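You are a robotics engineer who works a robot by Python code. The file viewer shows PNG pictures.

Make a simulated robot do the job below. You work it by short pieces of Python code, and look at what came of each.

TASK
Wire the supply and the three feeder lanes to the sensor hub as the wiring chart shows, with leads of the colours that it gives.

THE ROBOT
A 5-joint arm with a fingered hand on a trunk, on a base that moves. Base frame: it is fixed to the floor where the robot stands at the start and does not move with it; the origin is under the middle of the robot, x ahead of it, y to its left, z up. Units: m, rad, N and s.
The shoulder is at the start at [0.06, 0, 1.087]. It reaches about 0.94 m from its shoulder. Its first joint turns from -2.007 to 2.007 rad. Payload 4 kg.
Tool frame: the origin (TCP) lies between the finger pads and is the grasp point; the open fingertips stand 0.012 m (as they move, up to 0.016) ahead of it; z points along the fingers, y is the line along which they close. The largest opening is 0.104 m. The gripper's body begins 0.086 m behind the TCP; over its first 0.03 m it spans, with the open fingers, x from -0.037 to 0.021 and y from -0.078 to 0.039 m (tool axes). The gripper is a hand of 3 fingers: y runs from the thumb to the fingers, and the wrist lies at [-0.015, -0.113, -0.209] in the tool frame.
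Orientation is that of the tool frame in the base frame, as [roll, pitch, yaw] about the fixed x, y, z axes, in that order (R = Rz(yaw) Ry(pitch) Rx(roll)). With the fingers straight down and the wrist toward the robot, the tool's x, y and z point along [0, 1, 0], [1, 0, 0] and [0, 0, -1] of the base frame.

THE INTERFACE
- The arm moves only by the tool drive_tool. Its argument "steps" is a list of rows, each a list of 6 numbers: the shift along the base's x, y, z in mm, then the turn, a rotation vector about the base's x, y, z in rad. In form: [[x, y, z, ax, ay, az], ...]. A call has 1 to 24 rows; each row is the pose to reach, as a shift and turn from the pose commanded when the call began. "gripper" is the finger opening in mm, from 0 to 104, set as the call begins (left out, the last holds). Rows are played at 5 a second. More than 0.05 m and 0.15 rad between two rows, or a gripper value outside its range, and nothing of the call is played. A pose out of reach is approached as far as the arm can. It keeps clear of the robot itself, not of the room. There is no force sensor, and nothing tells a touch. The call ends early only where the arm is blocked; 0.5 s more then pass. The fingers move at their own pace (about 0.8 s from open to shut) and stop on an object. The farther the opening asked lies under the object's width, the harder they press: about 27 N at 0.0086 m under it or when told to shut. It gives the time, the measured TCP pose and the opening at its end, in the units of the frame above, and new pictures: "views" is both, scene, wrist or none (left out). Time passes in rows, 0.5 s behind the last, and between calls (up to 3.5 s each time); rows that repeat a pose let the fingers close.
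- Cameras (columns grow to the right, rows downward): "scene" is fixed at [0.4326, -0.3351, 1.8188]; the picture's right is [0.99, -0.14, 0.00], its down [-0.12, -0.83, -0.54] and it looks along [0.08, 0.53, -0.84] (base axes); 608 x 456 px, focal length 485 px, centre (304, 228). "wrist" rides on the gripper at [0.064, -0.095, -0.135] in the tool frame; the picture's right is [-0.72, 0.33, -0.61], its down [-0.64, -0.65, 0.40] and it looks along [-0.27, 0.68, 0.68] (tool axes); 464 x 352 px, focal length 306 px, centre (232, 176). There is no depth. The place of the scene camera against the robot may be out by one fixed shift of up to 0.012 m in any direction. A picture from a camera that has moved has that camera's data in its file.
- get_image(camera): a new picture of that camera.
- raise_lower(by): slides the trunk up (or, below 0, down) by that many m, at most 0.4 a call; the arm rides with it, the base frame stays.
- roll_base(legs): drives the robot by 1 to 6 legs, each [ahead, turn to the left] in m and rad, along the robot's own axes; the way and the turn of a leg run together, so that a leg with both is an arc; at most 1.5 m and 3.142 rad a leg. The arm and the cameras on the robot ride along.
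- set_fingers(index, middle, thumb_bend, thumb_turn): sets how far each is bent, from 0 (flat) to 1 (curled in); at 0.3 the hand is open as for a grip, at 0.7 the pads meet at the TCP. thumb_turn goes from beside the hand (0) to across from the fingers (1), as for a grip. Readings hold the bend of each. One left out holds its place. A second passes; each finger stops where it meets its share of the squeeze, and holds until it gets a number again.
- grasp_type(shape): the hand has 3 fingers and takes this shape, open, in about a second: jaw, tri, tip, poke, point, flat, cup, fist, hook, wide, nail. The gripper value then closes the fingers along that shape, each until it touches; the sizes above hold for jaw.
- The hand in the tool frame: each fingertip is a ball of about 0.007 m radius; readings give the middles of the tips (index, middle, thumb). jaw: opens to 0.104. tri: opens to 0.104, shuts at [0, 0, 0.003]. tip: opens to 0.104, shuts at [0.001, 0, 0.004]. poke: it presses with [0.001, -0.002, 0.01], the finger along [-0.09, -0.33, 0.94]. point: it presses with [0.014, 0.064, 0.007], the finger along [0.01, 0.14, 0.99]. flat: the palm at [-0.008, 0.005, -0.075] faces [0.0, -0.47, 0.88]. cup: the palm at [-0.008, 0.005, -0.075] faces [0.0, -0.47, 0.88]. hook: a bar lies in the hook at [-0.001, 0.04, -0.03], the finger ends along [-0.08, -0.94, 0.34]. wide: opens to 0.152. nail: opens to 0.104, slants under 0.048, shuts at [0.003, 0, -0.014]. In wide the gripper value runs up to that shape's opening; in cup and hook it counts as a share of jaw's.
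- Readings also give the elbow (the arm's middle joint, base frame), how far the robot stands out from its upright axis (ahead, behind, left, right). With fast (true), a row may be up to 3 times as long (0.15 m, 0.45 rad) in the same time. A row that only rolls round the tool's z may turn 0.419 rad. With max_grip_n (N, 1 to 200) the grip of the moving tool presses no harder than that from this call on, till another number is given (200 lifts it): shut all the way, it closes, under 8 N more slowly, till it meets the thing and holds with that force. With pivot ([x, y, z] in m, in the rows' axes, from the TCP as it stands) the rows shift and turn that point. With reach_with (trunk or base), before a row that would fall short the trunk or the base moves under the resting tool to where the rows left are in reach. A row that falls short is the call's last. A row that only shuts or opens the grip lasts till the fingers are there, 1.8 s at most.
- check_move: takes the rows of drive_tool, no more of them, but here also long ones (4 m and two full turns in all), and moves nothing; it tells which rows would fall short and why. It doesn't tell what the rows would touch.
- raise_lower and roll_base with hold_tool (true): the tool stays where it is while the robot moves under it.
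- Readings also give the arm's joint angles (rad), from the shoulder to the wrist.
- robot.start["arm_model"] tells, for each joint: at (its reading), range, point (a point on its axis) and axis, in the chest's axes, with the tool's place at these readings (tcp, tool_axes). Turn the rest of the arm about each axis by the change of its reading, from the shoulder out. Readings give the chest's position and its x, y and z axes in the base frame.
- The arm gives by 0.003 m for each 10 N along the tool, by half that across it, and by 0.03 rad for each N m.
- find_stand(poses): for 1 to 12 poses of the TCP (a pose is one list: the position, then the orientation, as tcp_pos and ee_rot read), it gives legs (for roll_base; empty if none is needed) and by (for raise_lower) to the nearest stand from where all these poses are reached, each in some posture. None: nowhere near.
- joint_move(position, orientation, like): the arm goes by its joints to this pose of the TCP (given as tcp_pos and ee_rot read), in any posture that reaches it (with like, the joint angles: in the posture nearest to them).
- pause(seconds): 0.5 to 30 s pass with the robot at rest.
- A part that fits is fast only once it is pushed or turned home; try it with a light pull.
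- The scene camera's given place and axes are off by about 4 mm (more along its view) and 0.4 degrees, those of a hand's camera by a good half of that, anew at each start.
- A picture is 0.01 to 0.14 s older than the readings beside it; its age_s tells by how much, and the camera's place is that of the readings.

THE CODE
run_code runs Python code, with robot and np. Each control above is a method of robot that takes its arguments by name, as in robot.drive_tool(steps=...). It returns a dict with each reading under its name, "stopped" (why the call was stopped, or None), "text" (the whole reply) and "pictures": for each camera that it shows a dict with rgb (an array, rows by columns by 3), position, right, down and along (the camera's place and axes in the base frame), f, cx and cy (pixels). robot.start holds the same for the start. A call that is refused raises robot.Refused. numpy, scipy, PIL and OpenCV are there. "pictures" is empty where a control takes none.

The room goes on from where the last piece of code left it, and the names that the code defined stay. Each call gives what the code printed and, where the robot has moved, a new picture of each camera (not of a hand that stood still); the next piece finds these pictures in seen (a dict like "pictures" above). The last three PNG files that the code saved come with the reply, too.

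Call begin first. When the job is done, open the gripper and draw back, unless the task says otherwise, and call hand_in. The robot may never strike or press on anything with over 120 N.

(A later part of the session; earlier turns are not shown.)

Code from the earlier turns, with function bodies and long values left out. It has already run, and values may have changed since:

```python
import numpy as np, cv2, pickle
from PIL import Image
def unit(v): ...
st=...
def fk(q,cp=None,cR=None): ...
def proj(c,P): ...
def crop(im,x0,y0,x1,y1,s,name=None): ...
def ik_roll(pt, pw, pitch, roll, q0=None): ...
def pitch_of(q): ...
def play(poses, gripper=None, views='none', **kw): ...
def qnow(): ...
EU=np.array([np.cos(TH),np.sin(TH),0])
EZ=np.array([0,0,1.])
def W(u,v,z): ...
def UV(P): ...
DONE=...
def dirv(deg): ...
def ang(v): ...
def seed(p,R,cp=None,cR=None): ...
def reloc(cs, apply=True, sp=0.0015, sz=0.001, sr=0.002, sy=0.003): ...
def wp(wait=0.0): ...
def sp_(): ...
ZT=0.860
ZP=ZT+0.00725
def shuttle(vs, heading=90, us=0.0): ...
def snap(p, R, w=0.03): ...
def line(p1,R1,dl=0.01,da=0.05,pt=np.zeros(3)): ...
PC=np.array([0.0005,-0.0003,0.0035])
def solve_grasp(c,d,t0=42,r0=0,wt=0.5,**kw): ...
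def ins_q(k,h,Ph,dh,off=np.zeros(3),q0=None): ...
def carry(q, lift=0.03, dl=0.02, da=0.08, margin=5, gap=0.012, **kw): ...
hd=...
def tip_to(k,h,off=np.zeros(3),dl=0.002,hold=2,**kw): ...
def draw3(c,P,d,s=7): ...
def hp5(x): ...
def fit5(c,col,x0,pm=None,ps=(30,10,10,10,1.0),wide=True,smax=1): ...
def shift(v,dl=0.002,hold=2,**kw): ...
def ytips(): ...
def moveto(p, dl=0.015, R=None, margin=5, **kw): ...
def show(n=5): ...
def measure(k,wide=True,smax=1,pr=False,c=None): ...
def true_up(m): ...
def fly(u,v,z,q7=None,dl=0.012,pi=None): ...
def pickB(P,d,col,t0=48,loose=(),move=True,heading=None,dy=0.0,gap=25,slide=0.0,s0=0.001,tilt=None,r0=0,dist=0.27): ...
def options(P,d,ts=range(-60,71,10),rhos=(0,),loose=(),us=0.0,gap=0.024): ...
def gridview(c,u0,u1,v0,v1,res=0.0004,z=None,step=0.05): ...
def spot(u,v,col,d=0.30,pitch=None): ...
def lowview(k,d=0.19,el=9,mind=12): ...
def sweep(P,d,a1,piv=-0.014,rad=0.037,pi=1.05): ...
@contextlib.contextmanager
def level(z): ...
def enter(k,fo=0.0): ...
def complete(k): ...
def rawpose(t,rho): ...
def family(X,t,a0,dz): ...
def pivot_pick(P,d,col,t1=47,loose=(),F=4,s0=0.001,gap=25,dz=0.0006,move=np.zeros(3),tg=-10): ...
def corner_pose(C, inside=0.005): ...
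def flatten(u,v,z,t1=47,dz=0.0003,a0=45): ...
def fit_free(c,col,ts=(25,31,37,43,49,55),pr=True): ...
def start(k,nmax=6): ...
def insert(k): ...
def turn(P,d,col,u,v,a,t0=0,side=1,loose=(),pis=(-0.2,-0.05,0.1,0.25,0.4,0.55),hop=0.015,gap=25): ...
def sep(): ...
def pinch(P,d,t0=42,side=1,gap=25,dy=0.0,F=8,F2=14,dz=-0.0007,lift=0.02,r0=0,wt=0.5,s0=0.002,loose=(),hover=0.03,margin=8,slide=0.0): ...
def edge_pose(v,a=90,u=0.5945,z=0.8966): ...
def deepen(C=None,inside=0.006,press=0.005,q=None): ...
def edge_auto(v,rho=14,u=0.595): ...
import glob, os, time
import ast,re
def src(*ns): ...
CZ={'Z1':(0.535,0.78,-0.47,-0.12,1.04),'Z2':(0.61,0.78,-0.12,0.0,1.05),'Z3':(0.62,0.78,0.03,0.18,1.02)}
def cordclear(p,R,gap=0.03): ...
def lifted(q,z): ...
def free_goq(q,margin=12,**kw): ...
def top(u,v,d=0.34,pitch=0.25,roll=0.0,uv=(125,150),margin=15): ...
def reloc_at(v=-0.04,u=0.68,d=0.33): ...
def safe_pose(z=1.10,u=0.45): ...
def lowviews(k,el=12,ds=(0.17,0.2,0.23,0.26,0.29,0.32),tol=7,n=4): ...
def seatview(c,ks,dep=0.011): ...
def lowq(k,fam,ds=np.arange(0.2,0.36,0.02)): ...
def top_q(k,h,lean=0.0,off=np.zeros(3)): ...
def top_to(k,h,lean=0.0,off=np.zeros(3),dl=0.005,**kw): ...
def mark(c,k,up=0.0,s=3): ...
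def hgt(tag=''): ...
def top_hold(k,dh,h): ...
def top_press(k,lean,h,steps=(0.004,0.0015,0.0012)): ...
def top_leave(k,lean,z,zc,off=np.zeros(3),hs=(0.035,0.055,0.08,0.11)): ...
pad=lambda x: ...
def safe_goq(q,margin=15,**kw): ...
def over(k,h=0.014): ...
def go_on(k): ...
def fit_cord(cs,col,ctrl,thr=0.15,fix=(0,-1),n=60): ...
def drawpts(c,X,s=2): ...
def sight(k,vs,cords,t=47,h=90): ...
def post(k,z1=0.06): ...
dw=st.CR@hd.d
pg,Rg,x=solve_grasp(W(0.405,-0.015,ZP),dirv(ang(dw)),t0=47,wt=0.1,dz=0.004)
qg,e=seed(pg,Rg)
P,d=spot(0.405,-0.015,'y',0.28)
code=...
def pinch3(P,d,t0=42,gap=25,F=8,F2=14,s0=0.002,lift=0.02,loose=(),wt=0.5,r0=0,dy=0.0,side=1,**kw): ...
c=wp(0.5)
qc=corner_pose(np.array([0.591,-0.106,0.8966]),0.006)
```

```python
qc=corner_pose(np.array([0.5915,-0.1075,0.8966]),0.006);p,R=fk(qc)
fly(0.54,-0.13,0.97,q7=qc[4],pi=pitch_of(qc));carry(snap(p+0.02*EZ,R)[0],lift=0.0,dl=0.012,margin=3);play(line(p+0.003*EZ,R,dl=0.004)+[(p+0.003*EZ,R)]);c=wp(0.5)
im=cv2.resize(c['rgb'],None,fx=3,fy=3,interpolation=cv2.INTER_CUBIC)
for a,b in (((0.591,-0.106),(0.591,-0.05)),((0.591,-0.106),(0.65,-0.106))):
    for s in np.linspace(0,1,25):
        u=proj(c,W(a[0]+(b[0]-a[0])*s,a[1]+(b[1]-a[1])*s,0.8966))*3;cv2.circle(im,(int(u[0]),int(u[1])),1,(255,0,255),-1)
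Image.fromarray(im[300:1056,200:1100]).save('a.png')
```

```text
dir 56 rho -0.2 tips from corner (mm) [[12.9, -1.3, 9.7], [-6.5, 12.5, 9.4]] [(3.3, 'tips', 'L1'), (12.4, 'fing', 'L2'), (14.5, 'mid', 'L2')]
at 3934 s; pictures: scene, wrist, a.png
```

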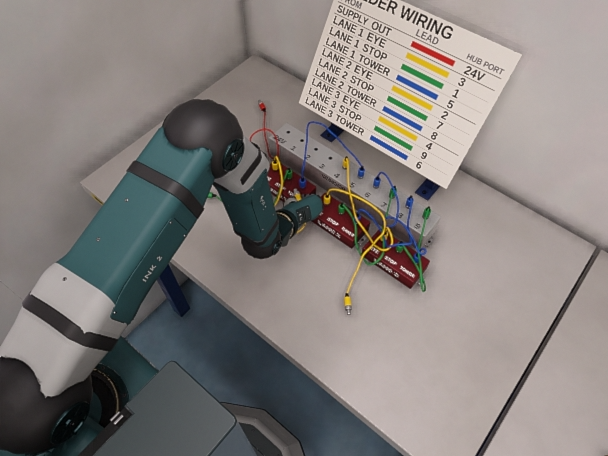

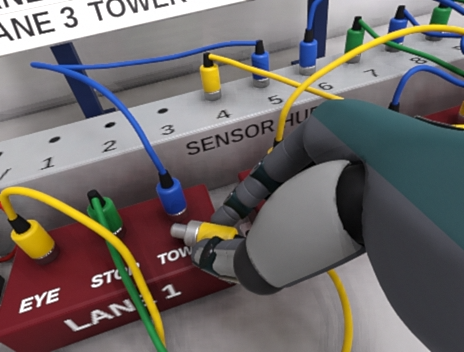

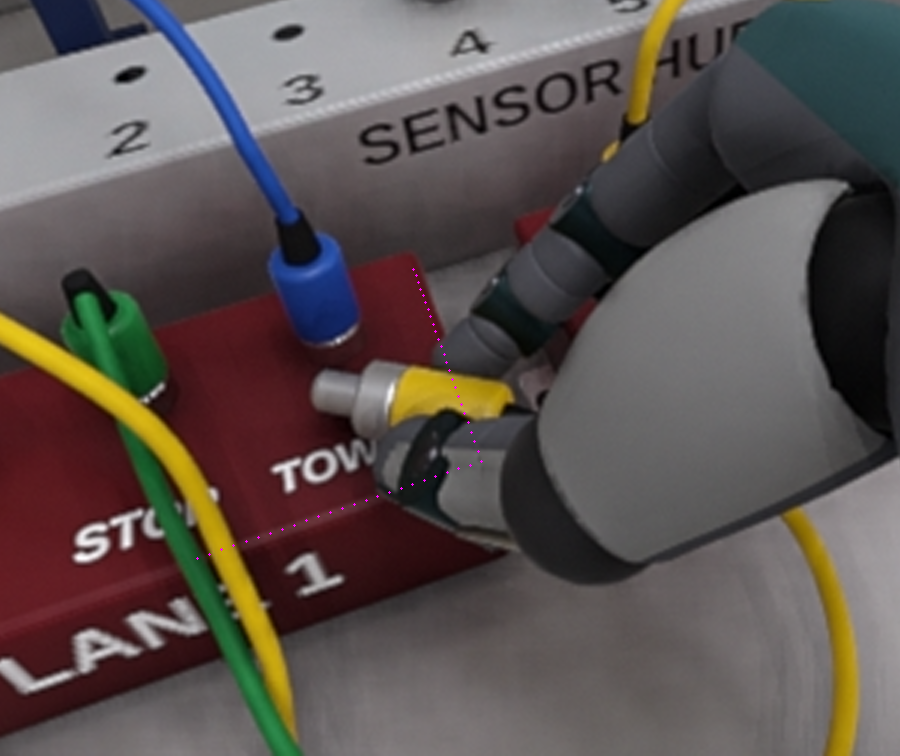

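```python
code='''
def refit(c=None,dn=0.0):
    c=wp() if c is None else c
    y=ytips()+0.9;hd.pm=[hd.x[0],hd.x[1]+dn,hd.x[2],hd.x[3],(y+hd.x[4])/2];hd.ps=[2.5,3,4,6,0.5]
    hd.x,sc=fit5(c,hd.col,hd.pm,pm=hd.pm,ps=hd.ps);hd.P,hd.d=hp5(hd.x);hd.pm[0]=hd.x[0];hd.ps[0]=1.0;print('in hand',np.round(hd.x,1),'sc %.0f'%sc,st.tips[[0,2],1],'sep %.1f'%sep());return c
def deepen2(q,press=0.0045,F=4):
    p,R=fk(q);Pc=hd.P+hd.d*((PC-hd.P)@hd.d);X=p+R@Pc
    play(line(p-0.0015*EZ,R,dl=0.002)+[(p-0.0015*EZ,R)]);g0=wp();print('touch',st.err[2])
    play([(st.Cp,st.CR)]*4,gripper=0,max_grip_n=F);print('eased sep',sep());P=[]
    for i in range(14):
        a=0.025*np.sin(i*np.pi/3)*(2<i<12);qq,e=ik_roll(Pc,X-(0.0015+(press-0.0015)*min(1,(i+1)/4))*EZ,pitch_of(q),q[4]+a,q);P.append(fk(qq))
    play(P);g1=wp();print('held',st.err[2],sep())
    play([(st.Cp,st.CR)]*5,gripper=0,max_grip_n=14);play(line(p+0.012*EZ,R,dl=0.005)+[(p+0.012*EZ,R)]);g2=refit(dn=1.5)
    Image.fromarray(np.hstack([crop(x['rgb'],160,185,280,285,3) for x in (g0,g1)]+[cv2.resize(draw3(g2,hd.P,hd.d),(415,300))])).save('a.png')
'''
open('lib75.py','w').write(code);exec(code)
deepen2(qc)
```

```text
touch 0.9174108949659976
eased sep 24.2
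held 1.1174108948516226 24.4
in hand [48.  -0.6 -0.2 -0.8  0.2] sc 36 [ 0.0107 -0.013 ] sep 23.7
at 3940 s; pictures: scene, wrist, a.png
```

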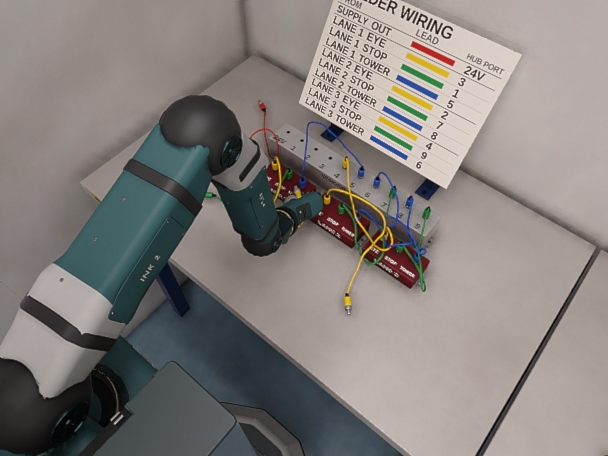

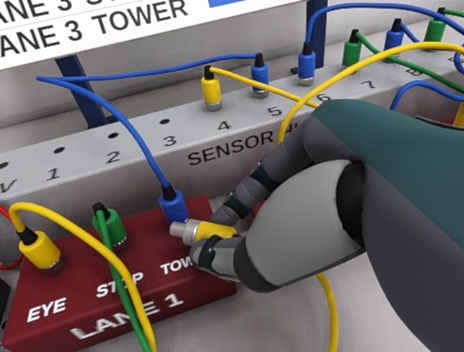

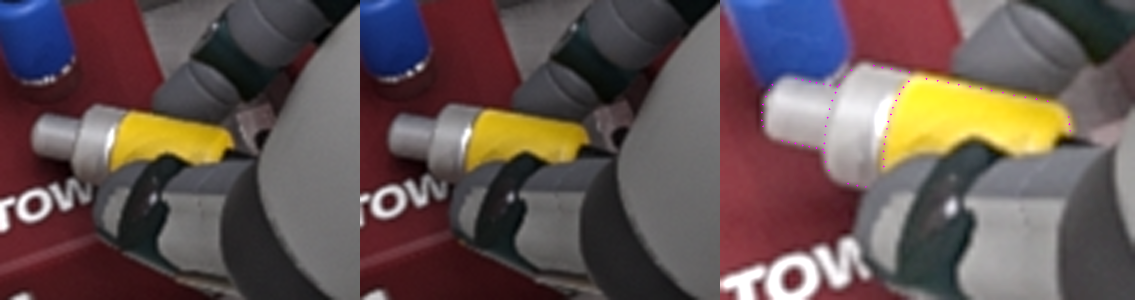

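```python
qc=corner_pose(np.array([0.5915,-0.1078,0.8966]),0.006);deepen2(qc,press=0.004)
q=ins_q('H3',0.05,hd.P,hd.d);pi=pitch_of(q);print(np.round(q,2))
fly(0.57,-0.11,0.98,pi=1.0);fly(0.57,-0.11,1.06,q7=0.1,pi=1.0);fly(0.63,-0.11,1.07,q7=q[4],pi=pi)
fly(0.715,-0.10,1.04,q7=q[4],pi=pi);print(sep())
```

```text
dir 55 rho -0.1 tips from corner (mm) [[13.2, -1.2, 7.9], [-6.4, 12.1, 10.0]] [(2.3, 'tips', 'L1'), (10.9, 'fing', 'L2'), (13.3, 'mid', 'L2')]
touch 0.6071337645853214
eased sep 23.7
held 2.007395757725239 24.7
in hand [48.3  0.   1.1 -5.8 -0.6] sc 35 [ 0.0093 -0.0146] sep 23.9
[ 1.36  1.06  1.43 -0.36 -0.9 ]
24.7
at 3960 s; pictures: scene, wrist, a.png
```

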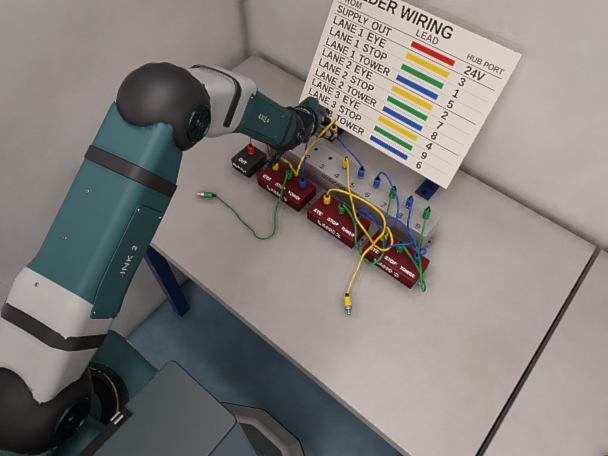

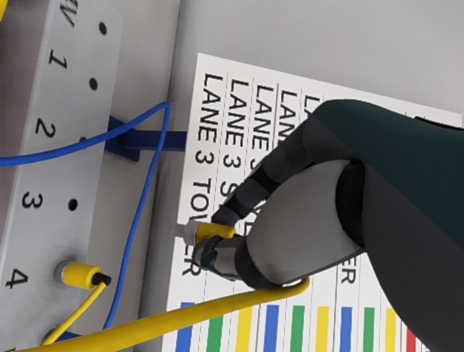

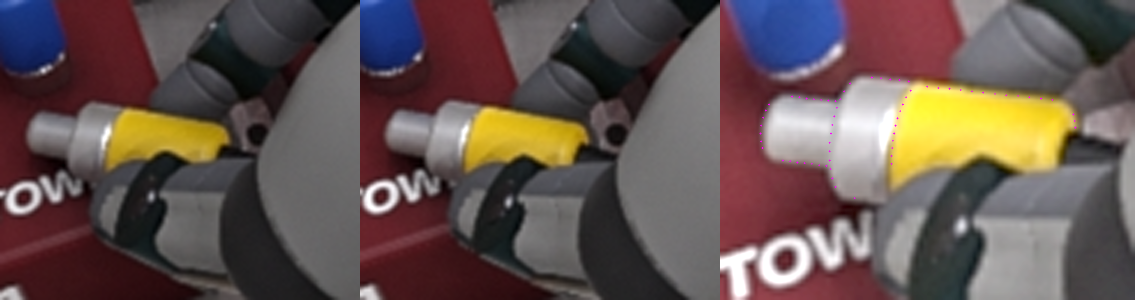

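```python
fly(0.722,-0.097,0.995,q7=q[4],pi=pi,dl=0.008);m=over('H3');s=sp_();Image.fromarray(crop(s['rgb'],240,90,400,230,6)).save('b.png')
```

```text
holes [('H0', [-0.3, -0.3]), ('H1', [0.1, -0.4]), ('H2', [0.1, -0.6]), ('H3', [0.4, -0.8])] dUV [-0.3 -0.5  0. ] rot [ 1.4  1.6 -0.5]
x [48.6  0.4  0.7 -2.  -0.5] sc 23 nh 4| fwd 0.7 left 1.3 up 13.62 | lean 2.5 3.1 | held 0.0
sep 24.7 -0.24999999999999953
at 3962 s; pictures: scene, wrist, a.png, b.png
```

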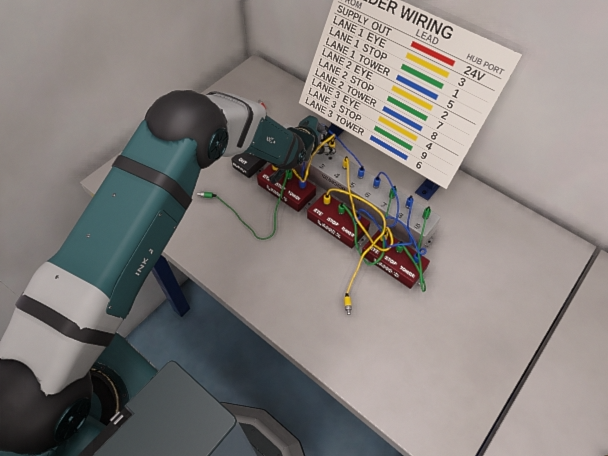

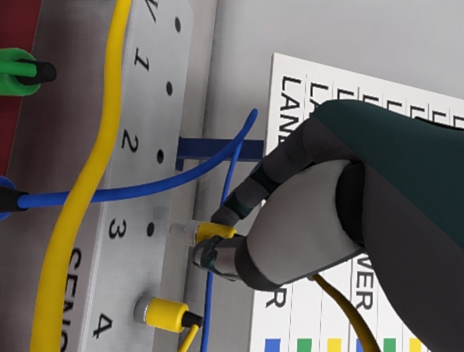

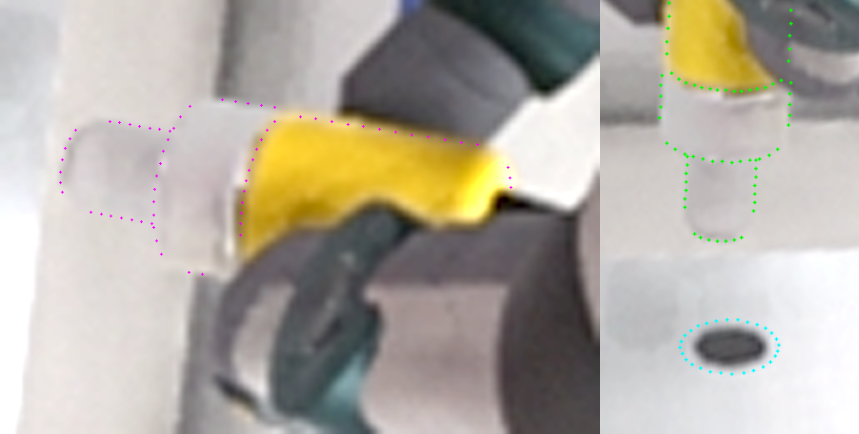

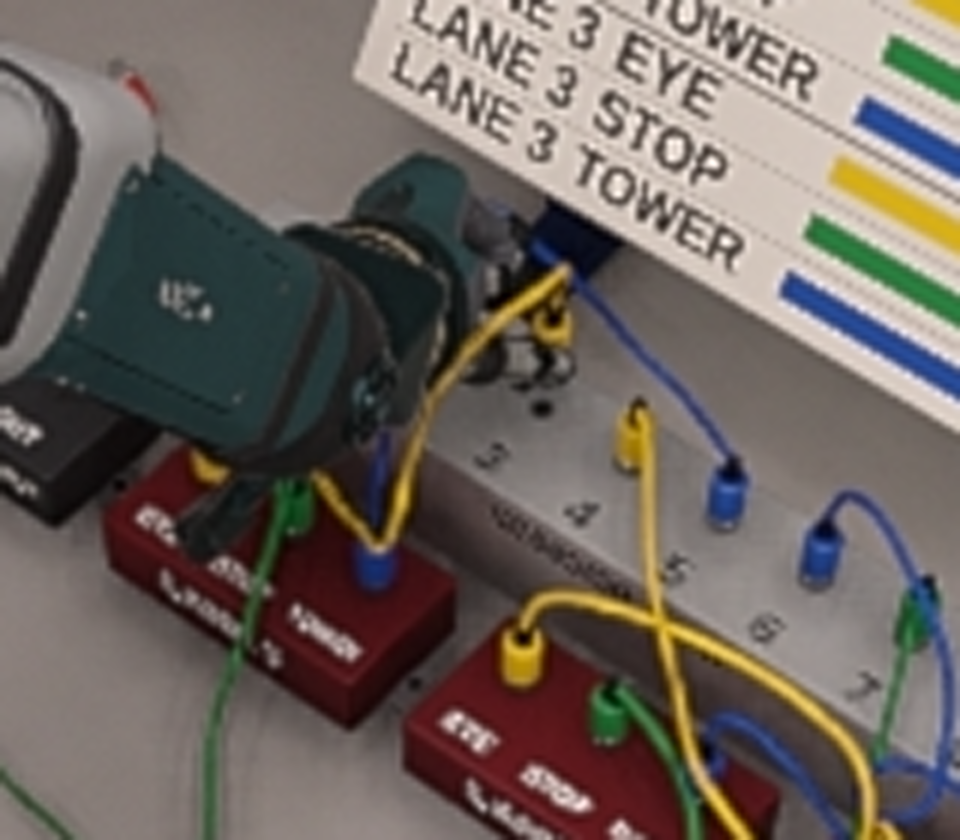

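```python
ok=insert('H3');print(ok,DONE)
```

```text
x [48.3  0.3  0.7 -2.2 -0.4] sc 26 nh 4| fwd -0.6 left -0.7 up 3.63 | lean -0.4 -0.1 | held 0.1
x [48.3  0.4  0.8 -2.3 -0.4] sc 27 nh 4| fwd 0.0 left -0.1 up 2.73 | lean -0.4 -0.2 | held 1.0
x [ 48.8   2.5   0.2 -12.2  -0.3] sc 22 nh 13| fwd -4.0 left -2.1 up 0.48 | lean -5.4 -8.5 | held 2.7
searching
x [ 48.7   3.4   0.3 -16.3  -0.3] sc 20 nh 18| fwd -5.3 left -2.2 up 0.67 | lean -7.9 -11.7 | held 2.4
searching
x [ 48.6   3.4   0.5 -17.8  -0.3] sc 18 nh 17| fwd -6.1 left -2.6 up 0.79 | lean -8.8 -12.8 | held 2.2
searching
x [ 49.2  -2.2   2.  -15.1  -0.6] sc 18 nh 11| fwd -2.2 left -7.2 up 1.33 | lean -6.8 -11.2 | held 1.5
true up 1.36 load 0.6 gap 0.0027
NOT ENTERED
False {'3T': 'b', 'S': 'r', '3S': 'g', 'H9': 'g', '3E': 'y', '2T': 'b', 'H8': 'b', '2S': 'g', 'H7': 'g', 'H6': 'b', '1T': 'b', 'H5': 'b', 'H4': 'y', '2E': 'y', '1S': 'g', '1E': 'y'}
at 3974 s; pictures: scene, wrist, a.png
```

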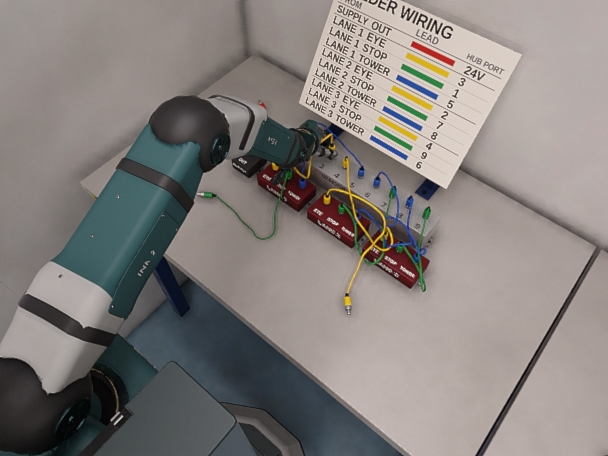

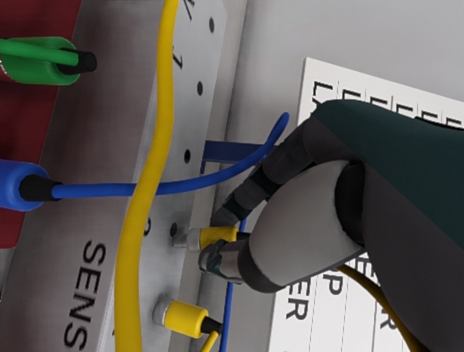

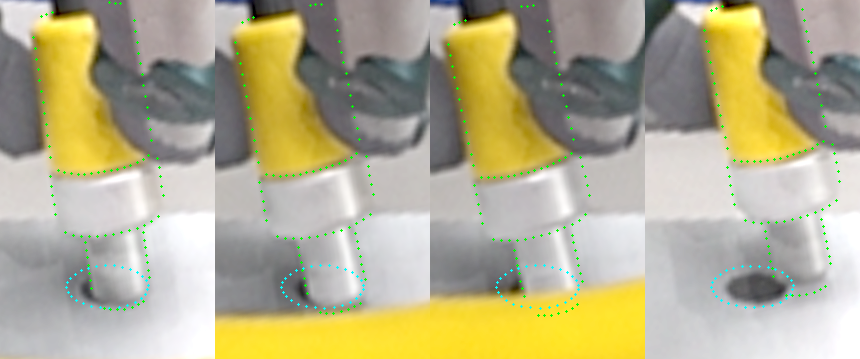

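```python
print(st.tips.tolist(),sep())
play(line(st.Cp+0.012*EZ,st.CR,dl=0.003)+[(st.Cp+0.012*EZ,st.CR)]*2);print(st.tips.tolist(),sep())
hd.pm[3]=-8;hd.ps=[3,4,4,10,0.8];hd.pm[4]=ytips()+0.9;m=measure('H3',True,pr=True)
Image.fromarray(np.hstack([cv2.resize(draw3(m['c'],hd.P,hd.d),(830,600)),crop(m['c']['rgb'],160,190,260,290,6)])).save('a.png')
import types
print(enter.__code__.co_filename)
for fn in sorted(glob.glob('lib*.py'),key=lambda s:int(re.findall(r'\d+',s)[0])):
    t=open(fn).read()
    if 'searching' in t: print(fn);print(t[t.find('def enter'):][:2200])
```

```text
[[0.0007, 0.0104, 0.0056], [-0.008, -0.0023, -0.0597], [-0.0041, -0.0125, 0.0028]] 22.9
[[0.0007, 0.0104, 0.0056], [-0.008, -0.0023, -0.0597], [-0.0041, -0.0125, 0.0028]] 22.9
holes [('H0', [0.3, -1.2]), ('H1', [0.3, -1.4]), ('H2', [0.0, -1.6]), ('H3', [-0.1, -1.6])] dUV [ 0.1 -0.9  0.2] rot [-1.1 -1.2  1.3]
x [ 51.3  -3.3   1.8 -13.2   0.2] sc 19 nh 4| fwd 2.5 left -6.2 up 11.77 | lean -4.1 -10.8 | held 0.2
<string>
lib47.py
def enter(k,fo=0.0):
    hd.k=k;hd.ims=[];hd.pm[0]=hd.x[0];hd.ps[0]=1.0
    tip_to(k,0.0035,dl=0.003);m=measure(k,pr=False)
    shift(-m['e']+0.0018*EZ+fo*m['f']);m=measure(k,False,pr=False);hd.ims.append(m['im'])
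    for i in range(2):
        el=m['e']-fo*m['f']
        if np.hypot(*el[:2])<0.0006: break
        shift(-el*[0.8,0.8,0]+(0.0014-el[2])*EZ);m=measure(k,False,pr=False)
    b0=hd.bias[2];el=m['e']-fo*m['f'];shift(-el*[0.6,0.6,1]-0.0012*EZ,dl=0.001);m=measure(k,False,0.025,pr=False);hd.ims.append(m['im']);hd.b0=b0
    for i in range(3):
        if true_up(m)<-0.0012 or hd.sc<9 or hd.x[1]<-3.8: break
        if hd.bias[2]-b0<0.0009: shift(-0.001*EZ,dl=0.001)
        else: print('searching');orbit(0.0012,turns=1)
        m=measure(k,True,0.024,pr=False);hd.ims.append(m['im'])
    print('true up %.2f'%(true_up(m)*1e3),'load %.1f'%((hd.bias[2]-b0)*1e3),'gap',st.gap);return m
at 3975 s; pictures: scene, wrist, a.png
```

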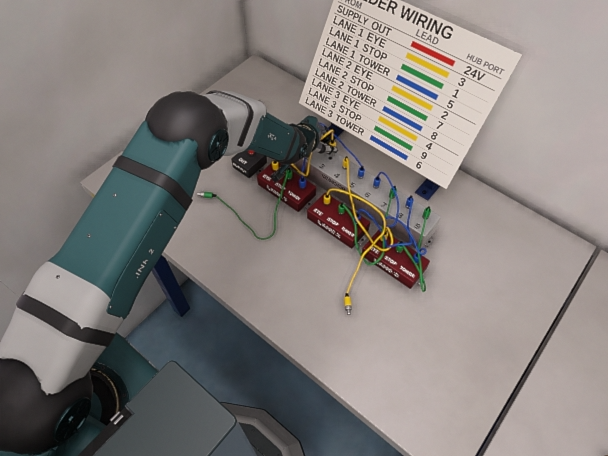

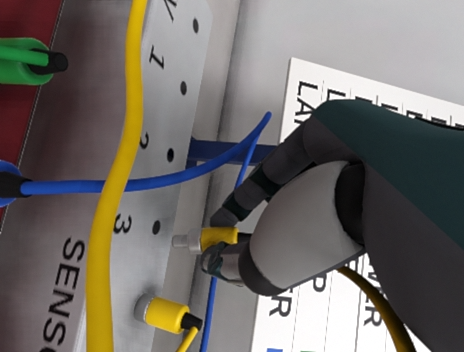

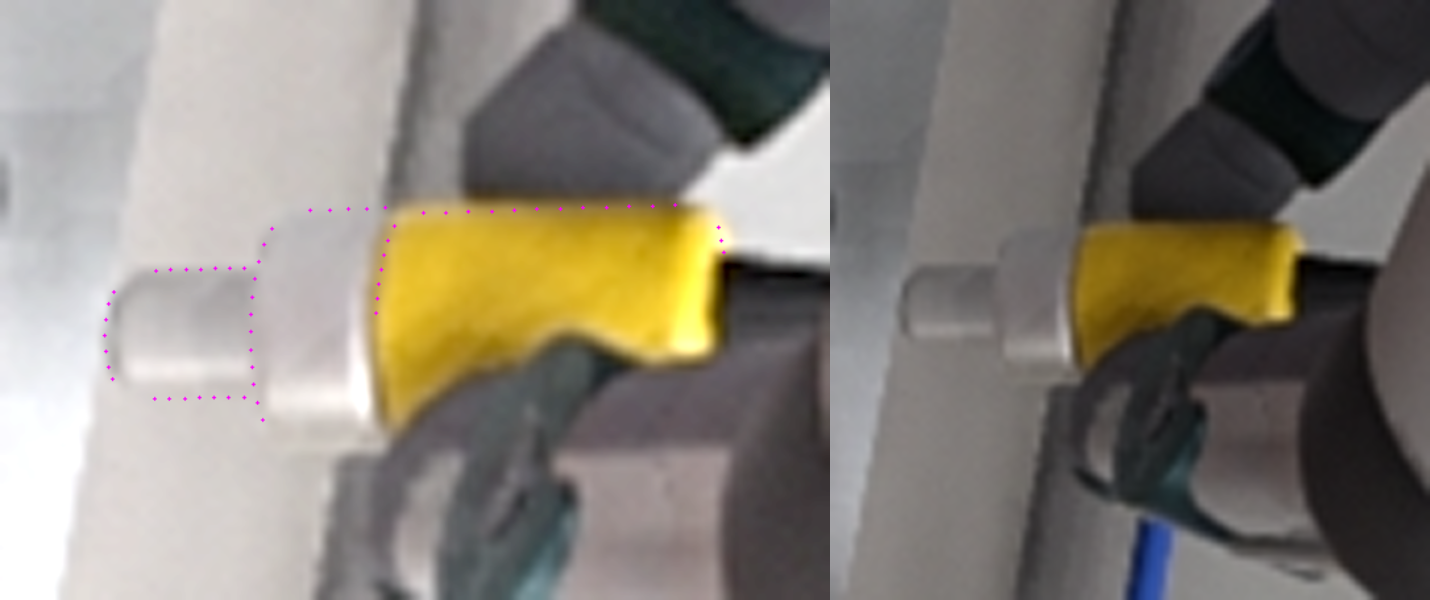

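```python
q7=qnow()[4];pi=pitch_of(qnow())
fly(0.715,-0.10,1.04,q7=q7,pi=pi,dl=0.012);fly(0.62,-0.11,1.07,q7=q7,pi=pi,dl=0.015);s1=sp_();fly(0.55,-0.12,1.04,q7=0.1,pi=1.0,dl=0.015);print(sep())
fly(0.53,-0.13,0.98,q7=1.0,pi=1.0);c=refit();s2=sp_()
Image.fromarray(np.hstack([cv2.resize(draw3(c,hd.P,hd.d),(664,480)),crop(s1['rgb'],220,110,380,270,3),crop(s2['rgb'],220,110,380,270,3)])).save('a.png')
qc=corner_pose(np.array([0.5915,-0.1075,0.8966]),0.006)
```

```text
25.0
in hand [49.8 -1.5  0.5 -3.2 -0.2] sc 31 [ 0.0104 -0.0146] sep 25.0
dir 56 rho -0.1 tips from corner (mm) [[13.8, -0.8, 7.5], [-7.7, 12.2, 8.1]] [(3.1, 'tips', 'L1'), (11.3, 'fing', 'L2'), (13.1, 'mid', 'L2')]
at 3985 s; pictures: scene, wrist, a.png
```

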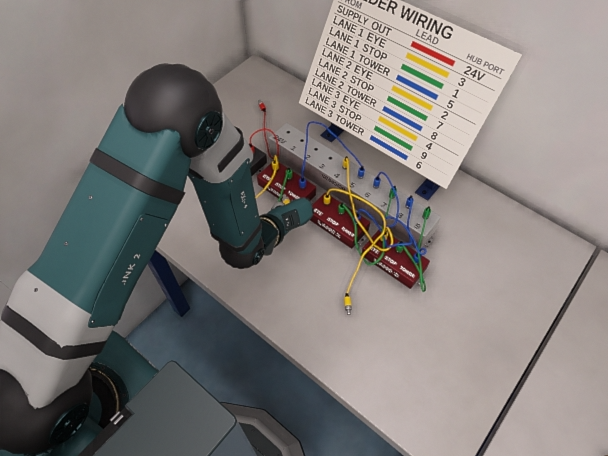

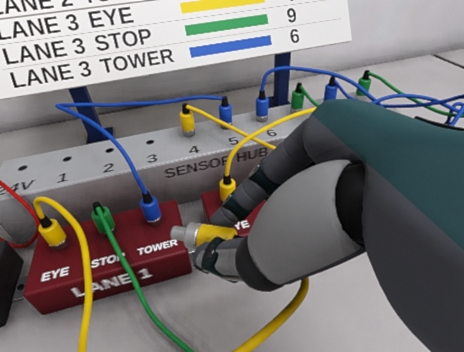

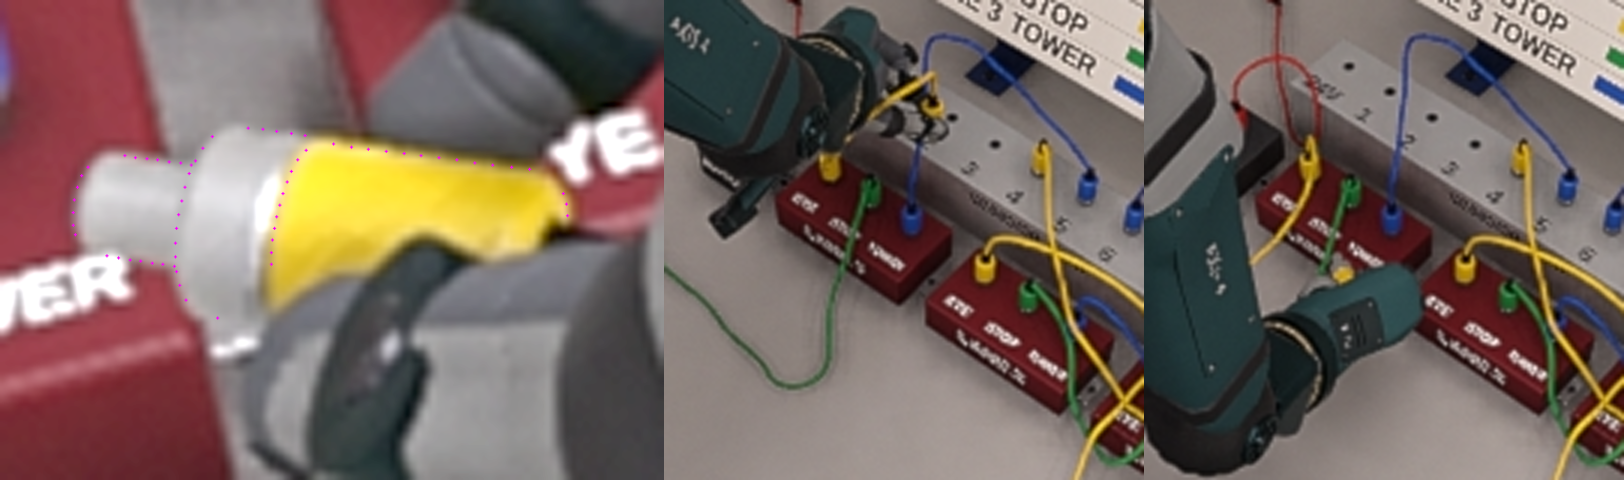

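```python
p,R=fk(qc);carry(snap(p+0.02*EZ,R)[0],lift=0.0,dl=0.012,margin=3);play(line(p+0.003*EZ,R,dl=0.004));deepen2(qc,press=0.0045)
q=ins_q('H3',0.05,hd.P,hd.d);pi=pitch_of(q);print(np.round(q,2))
fly(0.56,-0.12,0.98,pi=1.0);fly(0.55,-0.17,1.08,q7=0.6,pi=1.0);fly(0.64,-0.24,1.09,q7=-0.3,pi=1.0);s1=sp_()
fly(0.70,-0.17,1.07,q7=q[4],pi=pi);s2=sp_();fly(0.718,-0.10,1.03,q7=q[4],pi=pi);s3=sp_();print(sep())
Image.fromarray(np.hstack([crop(s['rgb'],240,90,400,250,3) for s in (s1,s2,s3)])).save('b.png')
```

```text
touch 0.24635965013819483
eased sep 24.9
held 1.5466477890664354 24.9
in hand [49.6 -0.6  0.2 -5.  -0.3] sc 36 [ 0.01   -0.0133] sep 23.3
[ 1.36  1.06  1.42 -0.31 -0.89]
24.2
at 4007 s; pictures: scene, wrist, a.png, b.png
```

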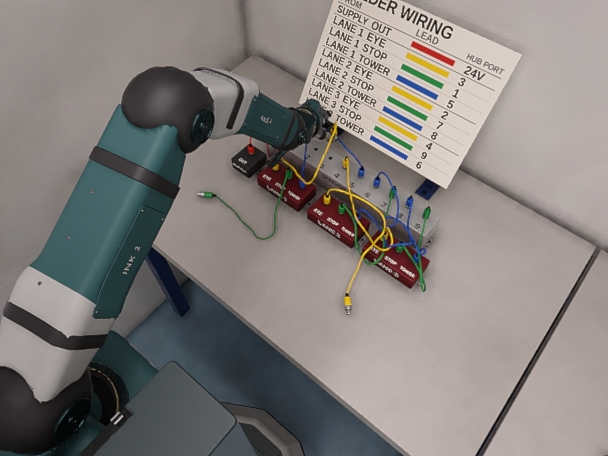

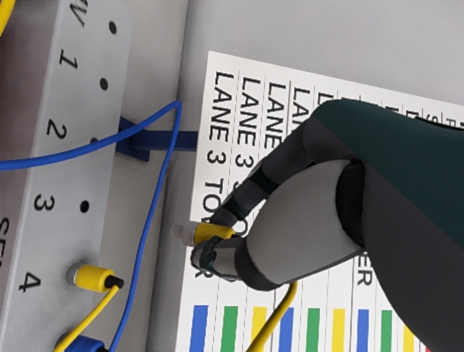

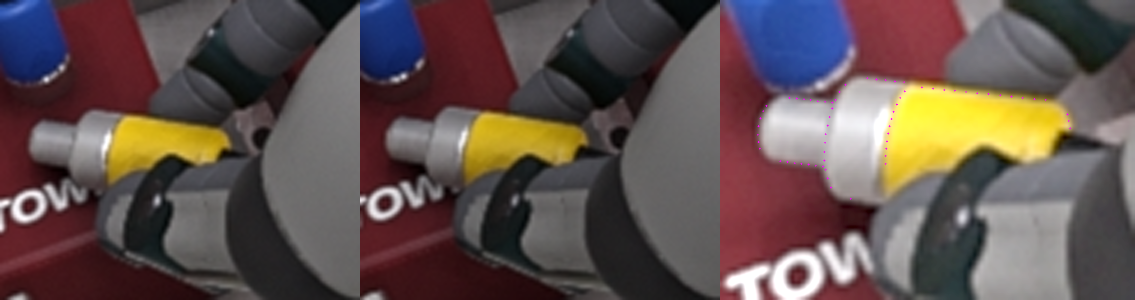

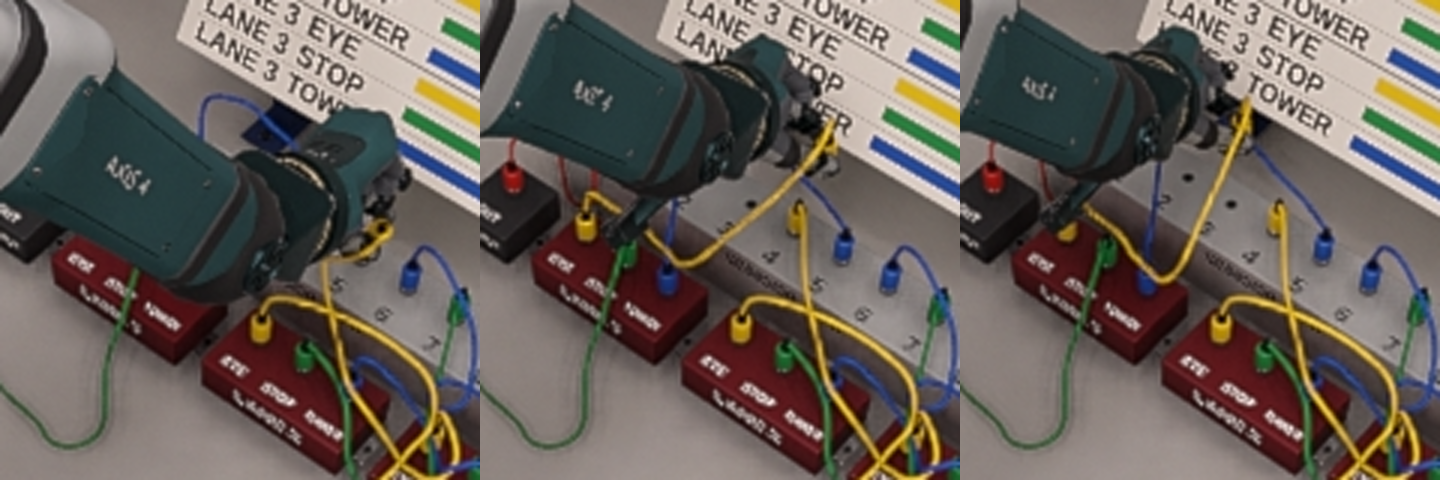

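```python
code='''
def enter2(k,fo=0.0,lo=0.0,first=True):
    hd.k=k;hd.ims=[];hd.pm[0]=hd.x[0];hd.ps[0]=1.0
    if first: tip_to(k,0.004,dl=0.003)
    m=measure(k,pr=False)
    for i in range(3):
        el=m['e']-fo*m['f']-lo*m['l']
        if i and np.hypot(*el[:2])<0.0005: break
        shift(-el*[0.8,0.8,0]+(0.0017-el[2])*EZ*0.8);m=measure(k,False,pr=False)
    hd.ims.append(m['im']);B=[hd.bias[2]];yaw=hd.x[3];hd.b0=B[0]
    for i in range(6):
        el=m['e']-fo*m['f']-lo*m['l'];g=0.5 if m['e'][2]>0.0004 else 0.0
        shift(-el*[g,g,0]-0.0009*EZ,dl=0.001);m=measure(k,False,0.025,pr=False);hd.ims.append(m['im'])
        if true_up(m)>0.0003: B.append(hd.bias[2]);hd.b0=float(np.mean(B))
        if true_up(m)<-0.0013 or hd.sc<9 or hd.x[1]<-3.8 or abs(hd.x[3]-yaw)>3 or (hd.bias[2]-hd.b0>0.0009 and true_up(m)<0.0003): break
    print('true up %.2f'%(true_up(m)*1e3),'load %.1f'%((hd.bias[2]-hd.b0)*1e3),'gap',st.gap);show(6);return m
'''
open('lib76.py','w').write(code);exec(code)
fly(0.722,-0.097,0.995,q7=q[4],pi=pi,dl=0.008);m=over('H3');Image.open('a.png').save('b.png')
if hd.sc>15: m=enter2('H3')
```

```text
holes [('H0', [-0.4, -0.6]), ('H1', [-0.4, -0.9]), ('H2', [-0.6, -0.9]), ('H3', [-0.7, -0.9])] dUV [ 0.1 -0.5  0.4] rot [-0.4 -0.5  1.2]
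x [50.3 -0.8 -0.6 -0.7 -0.2] sc 22 nh 4| fwd 1.9 left 1.0 up 13.76 | lean 3.0 3.1 | held 0.4
sep 24.2 -1.7000000000000004
x [49.9 -0.7 -0.8 -0.7 -0.3] sc 25 nh 4| fwd -0.7 left -0.3 up 4.19 | lean -0.3 0.0 | held 0.8
x [50.2 -0.7 -0.6 -0.4 -0.3] sc 27 nh 4| fwd -0.4 left -0.1 up 2.22 | lean 0.1 0.2 | held 0.7
x [50.2 -0.7 -0.6 -0.2 -0.3] sc 23 nh 30| fwd -0.2 left -0.0 up 1.05 | lean 0.3 0.3 | held 0.4
x [50.1 -0.8 -0.7 -0.8 -0.2] sc 23 nh 30| fwd -0.1 left -0.1 up -0.34 | lean -0.2 -0.1 | held 0.0
x [50.1 -0.8 -0.8 -0.8 -0.2] sc 23 nh 30| fwd 0.0 left -0.0 up -0.50 | lean -0.1 -0.1 | held 0.8
x [50.1 -1.  -0.6 -1.1 -0.3] sc 24 nh 29| fwd 0.2 left -0.3 up -1.38 | lean -0.4 -0.4 | held 0.6
x [50.1 -0.9 -0.4 -1.2 -0.3] sc 25 nh 29| fwd -0.1 left -0.2 up -1.63 | lean -0.4 -0.5 | held 1.0
true up -1.59 load 0.5 gap 0.003
at 4016 s; pictures: scene, wrist, b.png, a.png
```

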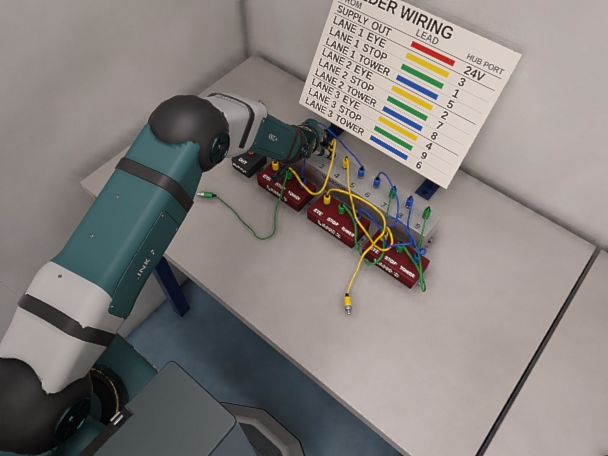

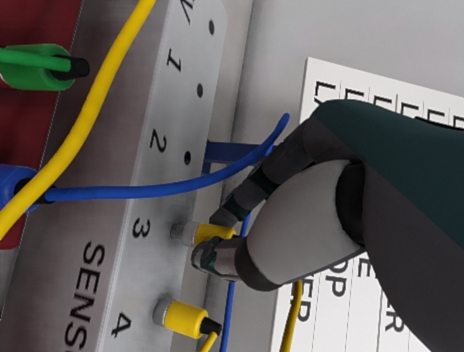

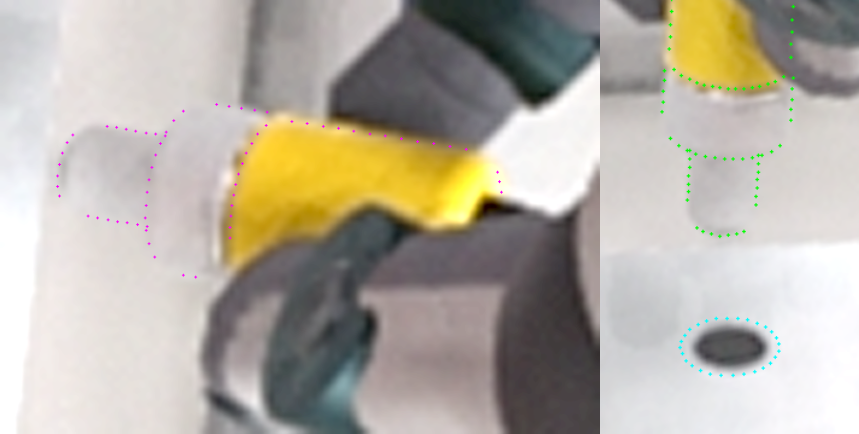

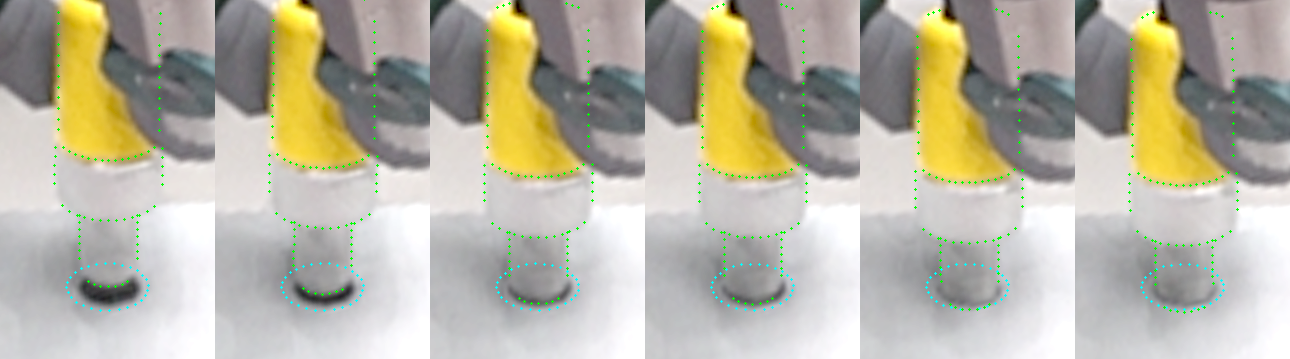

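```python
ok=go_on('H3');print(ok,DONE)
```

```text
x [50.2 -0.5  0.  -1.8 -0.2] sc 24 nh 29| fwd -0.6 left -0.2 up -1.86 | lean -0.7 -1.1 | held 1.7
   true up -2.04 load 1.2 [ 0.01   -0.0136]
x [50.4 -0.4  0.5 -1.6 -0.2] sc 25 nh 29| fwd -0.6 left -0.3 up -2.99 | lean -0.4 0.5 | held 0.9
   true up -3.20 load 0.4 [ 0.01   -0.0133]
x [50.3 -0.5  0.5 -1.  -0.3] sc 25 nh 29| fwd -0.4 left -0.2 up -3.39 | lean -0.2 1.0 | held 1.9
   true up -3.53 load 1.3 [ 0.0085 -0.0141]
x [50.3 -0.6  0.8 -1.7 -0.3] sc 23 nh 29| fwd -0.4 left -0.3 up -4.85 | lean -0.6 -0.5 | held 1.7
   true up -4.93 load 1.2 nh 29
in hole: top leans fwd 5.2 left 1.3 depth 5.8 off -0.2 sc 32
x [51.7  2.4  1.1 -4.3  1.1] sc 25 nh 30| fwd -2.2 left -0.2 up -4.58 | lean -6.2 -5.9 | held 0.5
x [52.   1.9  1.6 -3.1  1. ] sc 25 nh 30| fwd -1.8 left -0.2 up -4.45 | lean -0.6 -3.7 | held 0.1
x [51.8  1.4  2.7 -5.5  0.9] sc 19 nh 29| fwd -1.6 left -0.4 up -5.72 | lean -1.8 -1.6 | held 3.1
   true up -6.17 load 2.6 nh 29
x [51.7  1.3  3.2 -6.5  0.8] sc 19 nh 27| fwd -1.4 left -0.4 up -6.78 | lean -2.5 -0.7 | held 3.9
   true up -7.05 load 3.5 nh 27
x [51.8  1.6  3.5 -6.   0.9] sc 20 nh 27| fwd -1.7 left -0.3 up -7.53 | lean -2.2 0.5 | held 4.4
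   true up -7.95 load 3.9 nh 27
x [51.6  1.5  3.9 -7.   0.8] sc 23 nh 27| fwd -2.0 left -0.3 up -8.42 | lean -2.6 -0.7 | held 4.2
   true up -8.93 load 3.7 nh 27
x [51.8  1.1  4.3 -8.   1. ] sc 23 nh 27| fwd -1.6 left -0.3 up -9.49 | lean -3.3 -0.8 | held 4.0
   true up -9.70 load 3.5 nh 27
x [51.7  1.   4.3 -8.5  0.9] sc 18 nh 27| fwd -1.7 left -0.2 up -10.39 | lean -3.5 -0.5 | held 4.5
   true up -10.63 load 4.0 nh 27
seat True
x [51.7  1.   4.7 -8.6  0.9] sc 18 nh 27| fwd -1.7 left -0.3 up -10.57 | lean -3.6 -0.5 | held 5.4
x [51.7  1.5  3.4 -8.2  0.9] sc 18 nh 27| fwd -2.7 left -0.3 up -10.30 | lean -3.6 -0.5 | held -0.9
home -10.79, under pull -10.96 (pull 1.4 mm)
x [51.7  1.3  4.3 -7.1  0.9] sc 18 nh 27| fwd -1.9 left 0.0 up -10.36 | lean -2.8 0.6 | held 3.4
finish True
True {'3T': 'b', 'S': 'r', '3S': 'g', 'H9': 'g', '3E': 'y', '2T': 'b', 'H8': 'b', '2S': 'g', 'H7': 'g', 'H6': 'b', '1T': 'b', 'H5': 'b', 'H4': 'y', '2E': 'y', '1S': 'g', '1E': 'y', 'H3': 'y'}
at 4072 s; pictures: scene, wrist, a.png
```

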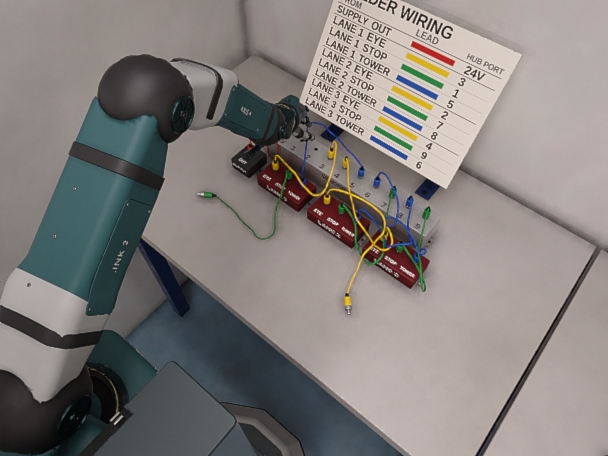

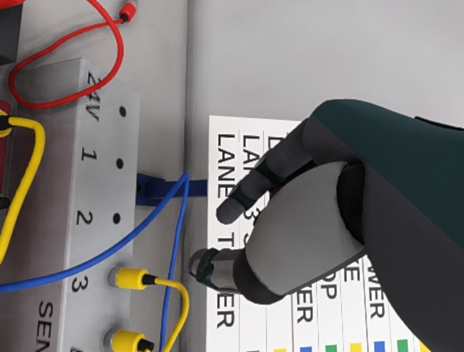

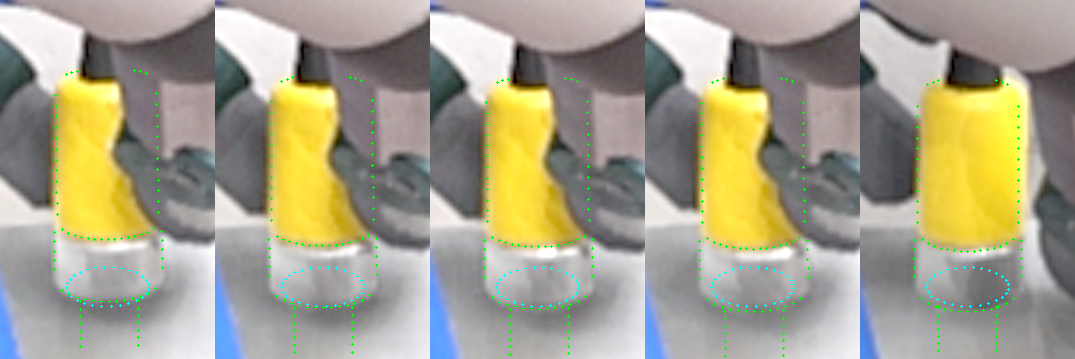

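```python
CZ['Z2']=(0.56,0.79,-0.12,0.01,1.02)
print(UV(st.Cp));moveto(st.Cp-0.03*EU+0.06*EZ,dl=0.012)
safe_pose();shuttle(-0.25,75);c=reloc_at(0.0)
P,d=spot(0.47,-0.33,'y',0.30);Image.fromarray(gridview(hd.ct,0.33,0.66,-0.50,-0.05,res=0.0005)).save('a.png');YF=hd.F
options(P,unit(d*[1,1,0]),ts=range(-50,-9,10))
```

```text
[ 0.6888 -0.0576  1.0319]
shoulder [ 0.0172 -0.2492  1.2847] heading 75.5
reloc holes [['H0', 'H1']] shift UV [-1.8294  0.4189 -0.2377] rot [-0.4034  0.3614  1.3316] cost 1.0
0 y U 0.4753 V -0.3408 ang -137.1 err 0.11
side -1 t -50 rho 0 r -2 vs -0.369 [ 1.34  1.29  2.14 -1.32  1.1 ] [(7.8, 'fing', 'table'), (10.0, 'thumb', 'table')]
side -1 t -40 rho 0 r -7 vs -0.326 [ 1.43  1.2   2.16 -1.13  0.95] [(9.2, 'fing', 'table'), (12.4, 'thumb', 'table')]
side -1 t -30 rho 0 r -13 vs -0.265 [ 1.55  1.12  2.14 -0.92  0.76] [(10.2, 'fing', 'table'), (14.3, 'thumb', 'table')]
side -1 t -20 rho 0 r -23 vs -0.178 [ 1.4   1.07  2.05 -0.7   0.54] [(11.0, 'fing', 'table'), (15.7, 'thumb', 'table')]
side -1 t -10 rho 0 r -34 vs -0.050 [ 1.4   1.08  1.83 -0.44  0.28] [(11.3, 'fing', 'table'), (16.6, 'thumb', 'table')]
at 4085 s; pictures: scene, wrist, a.png
```

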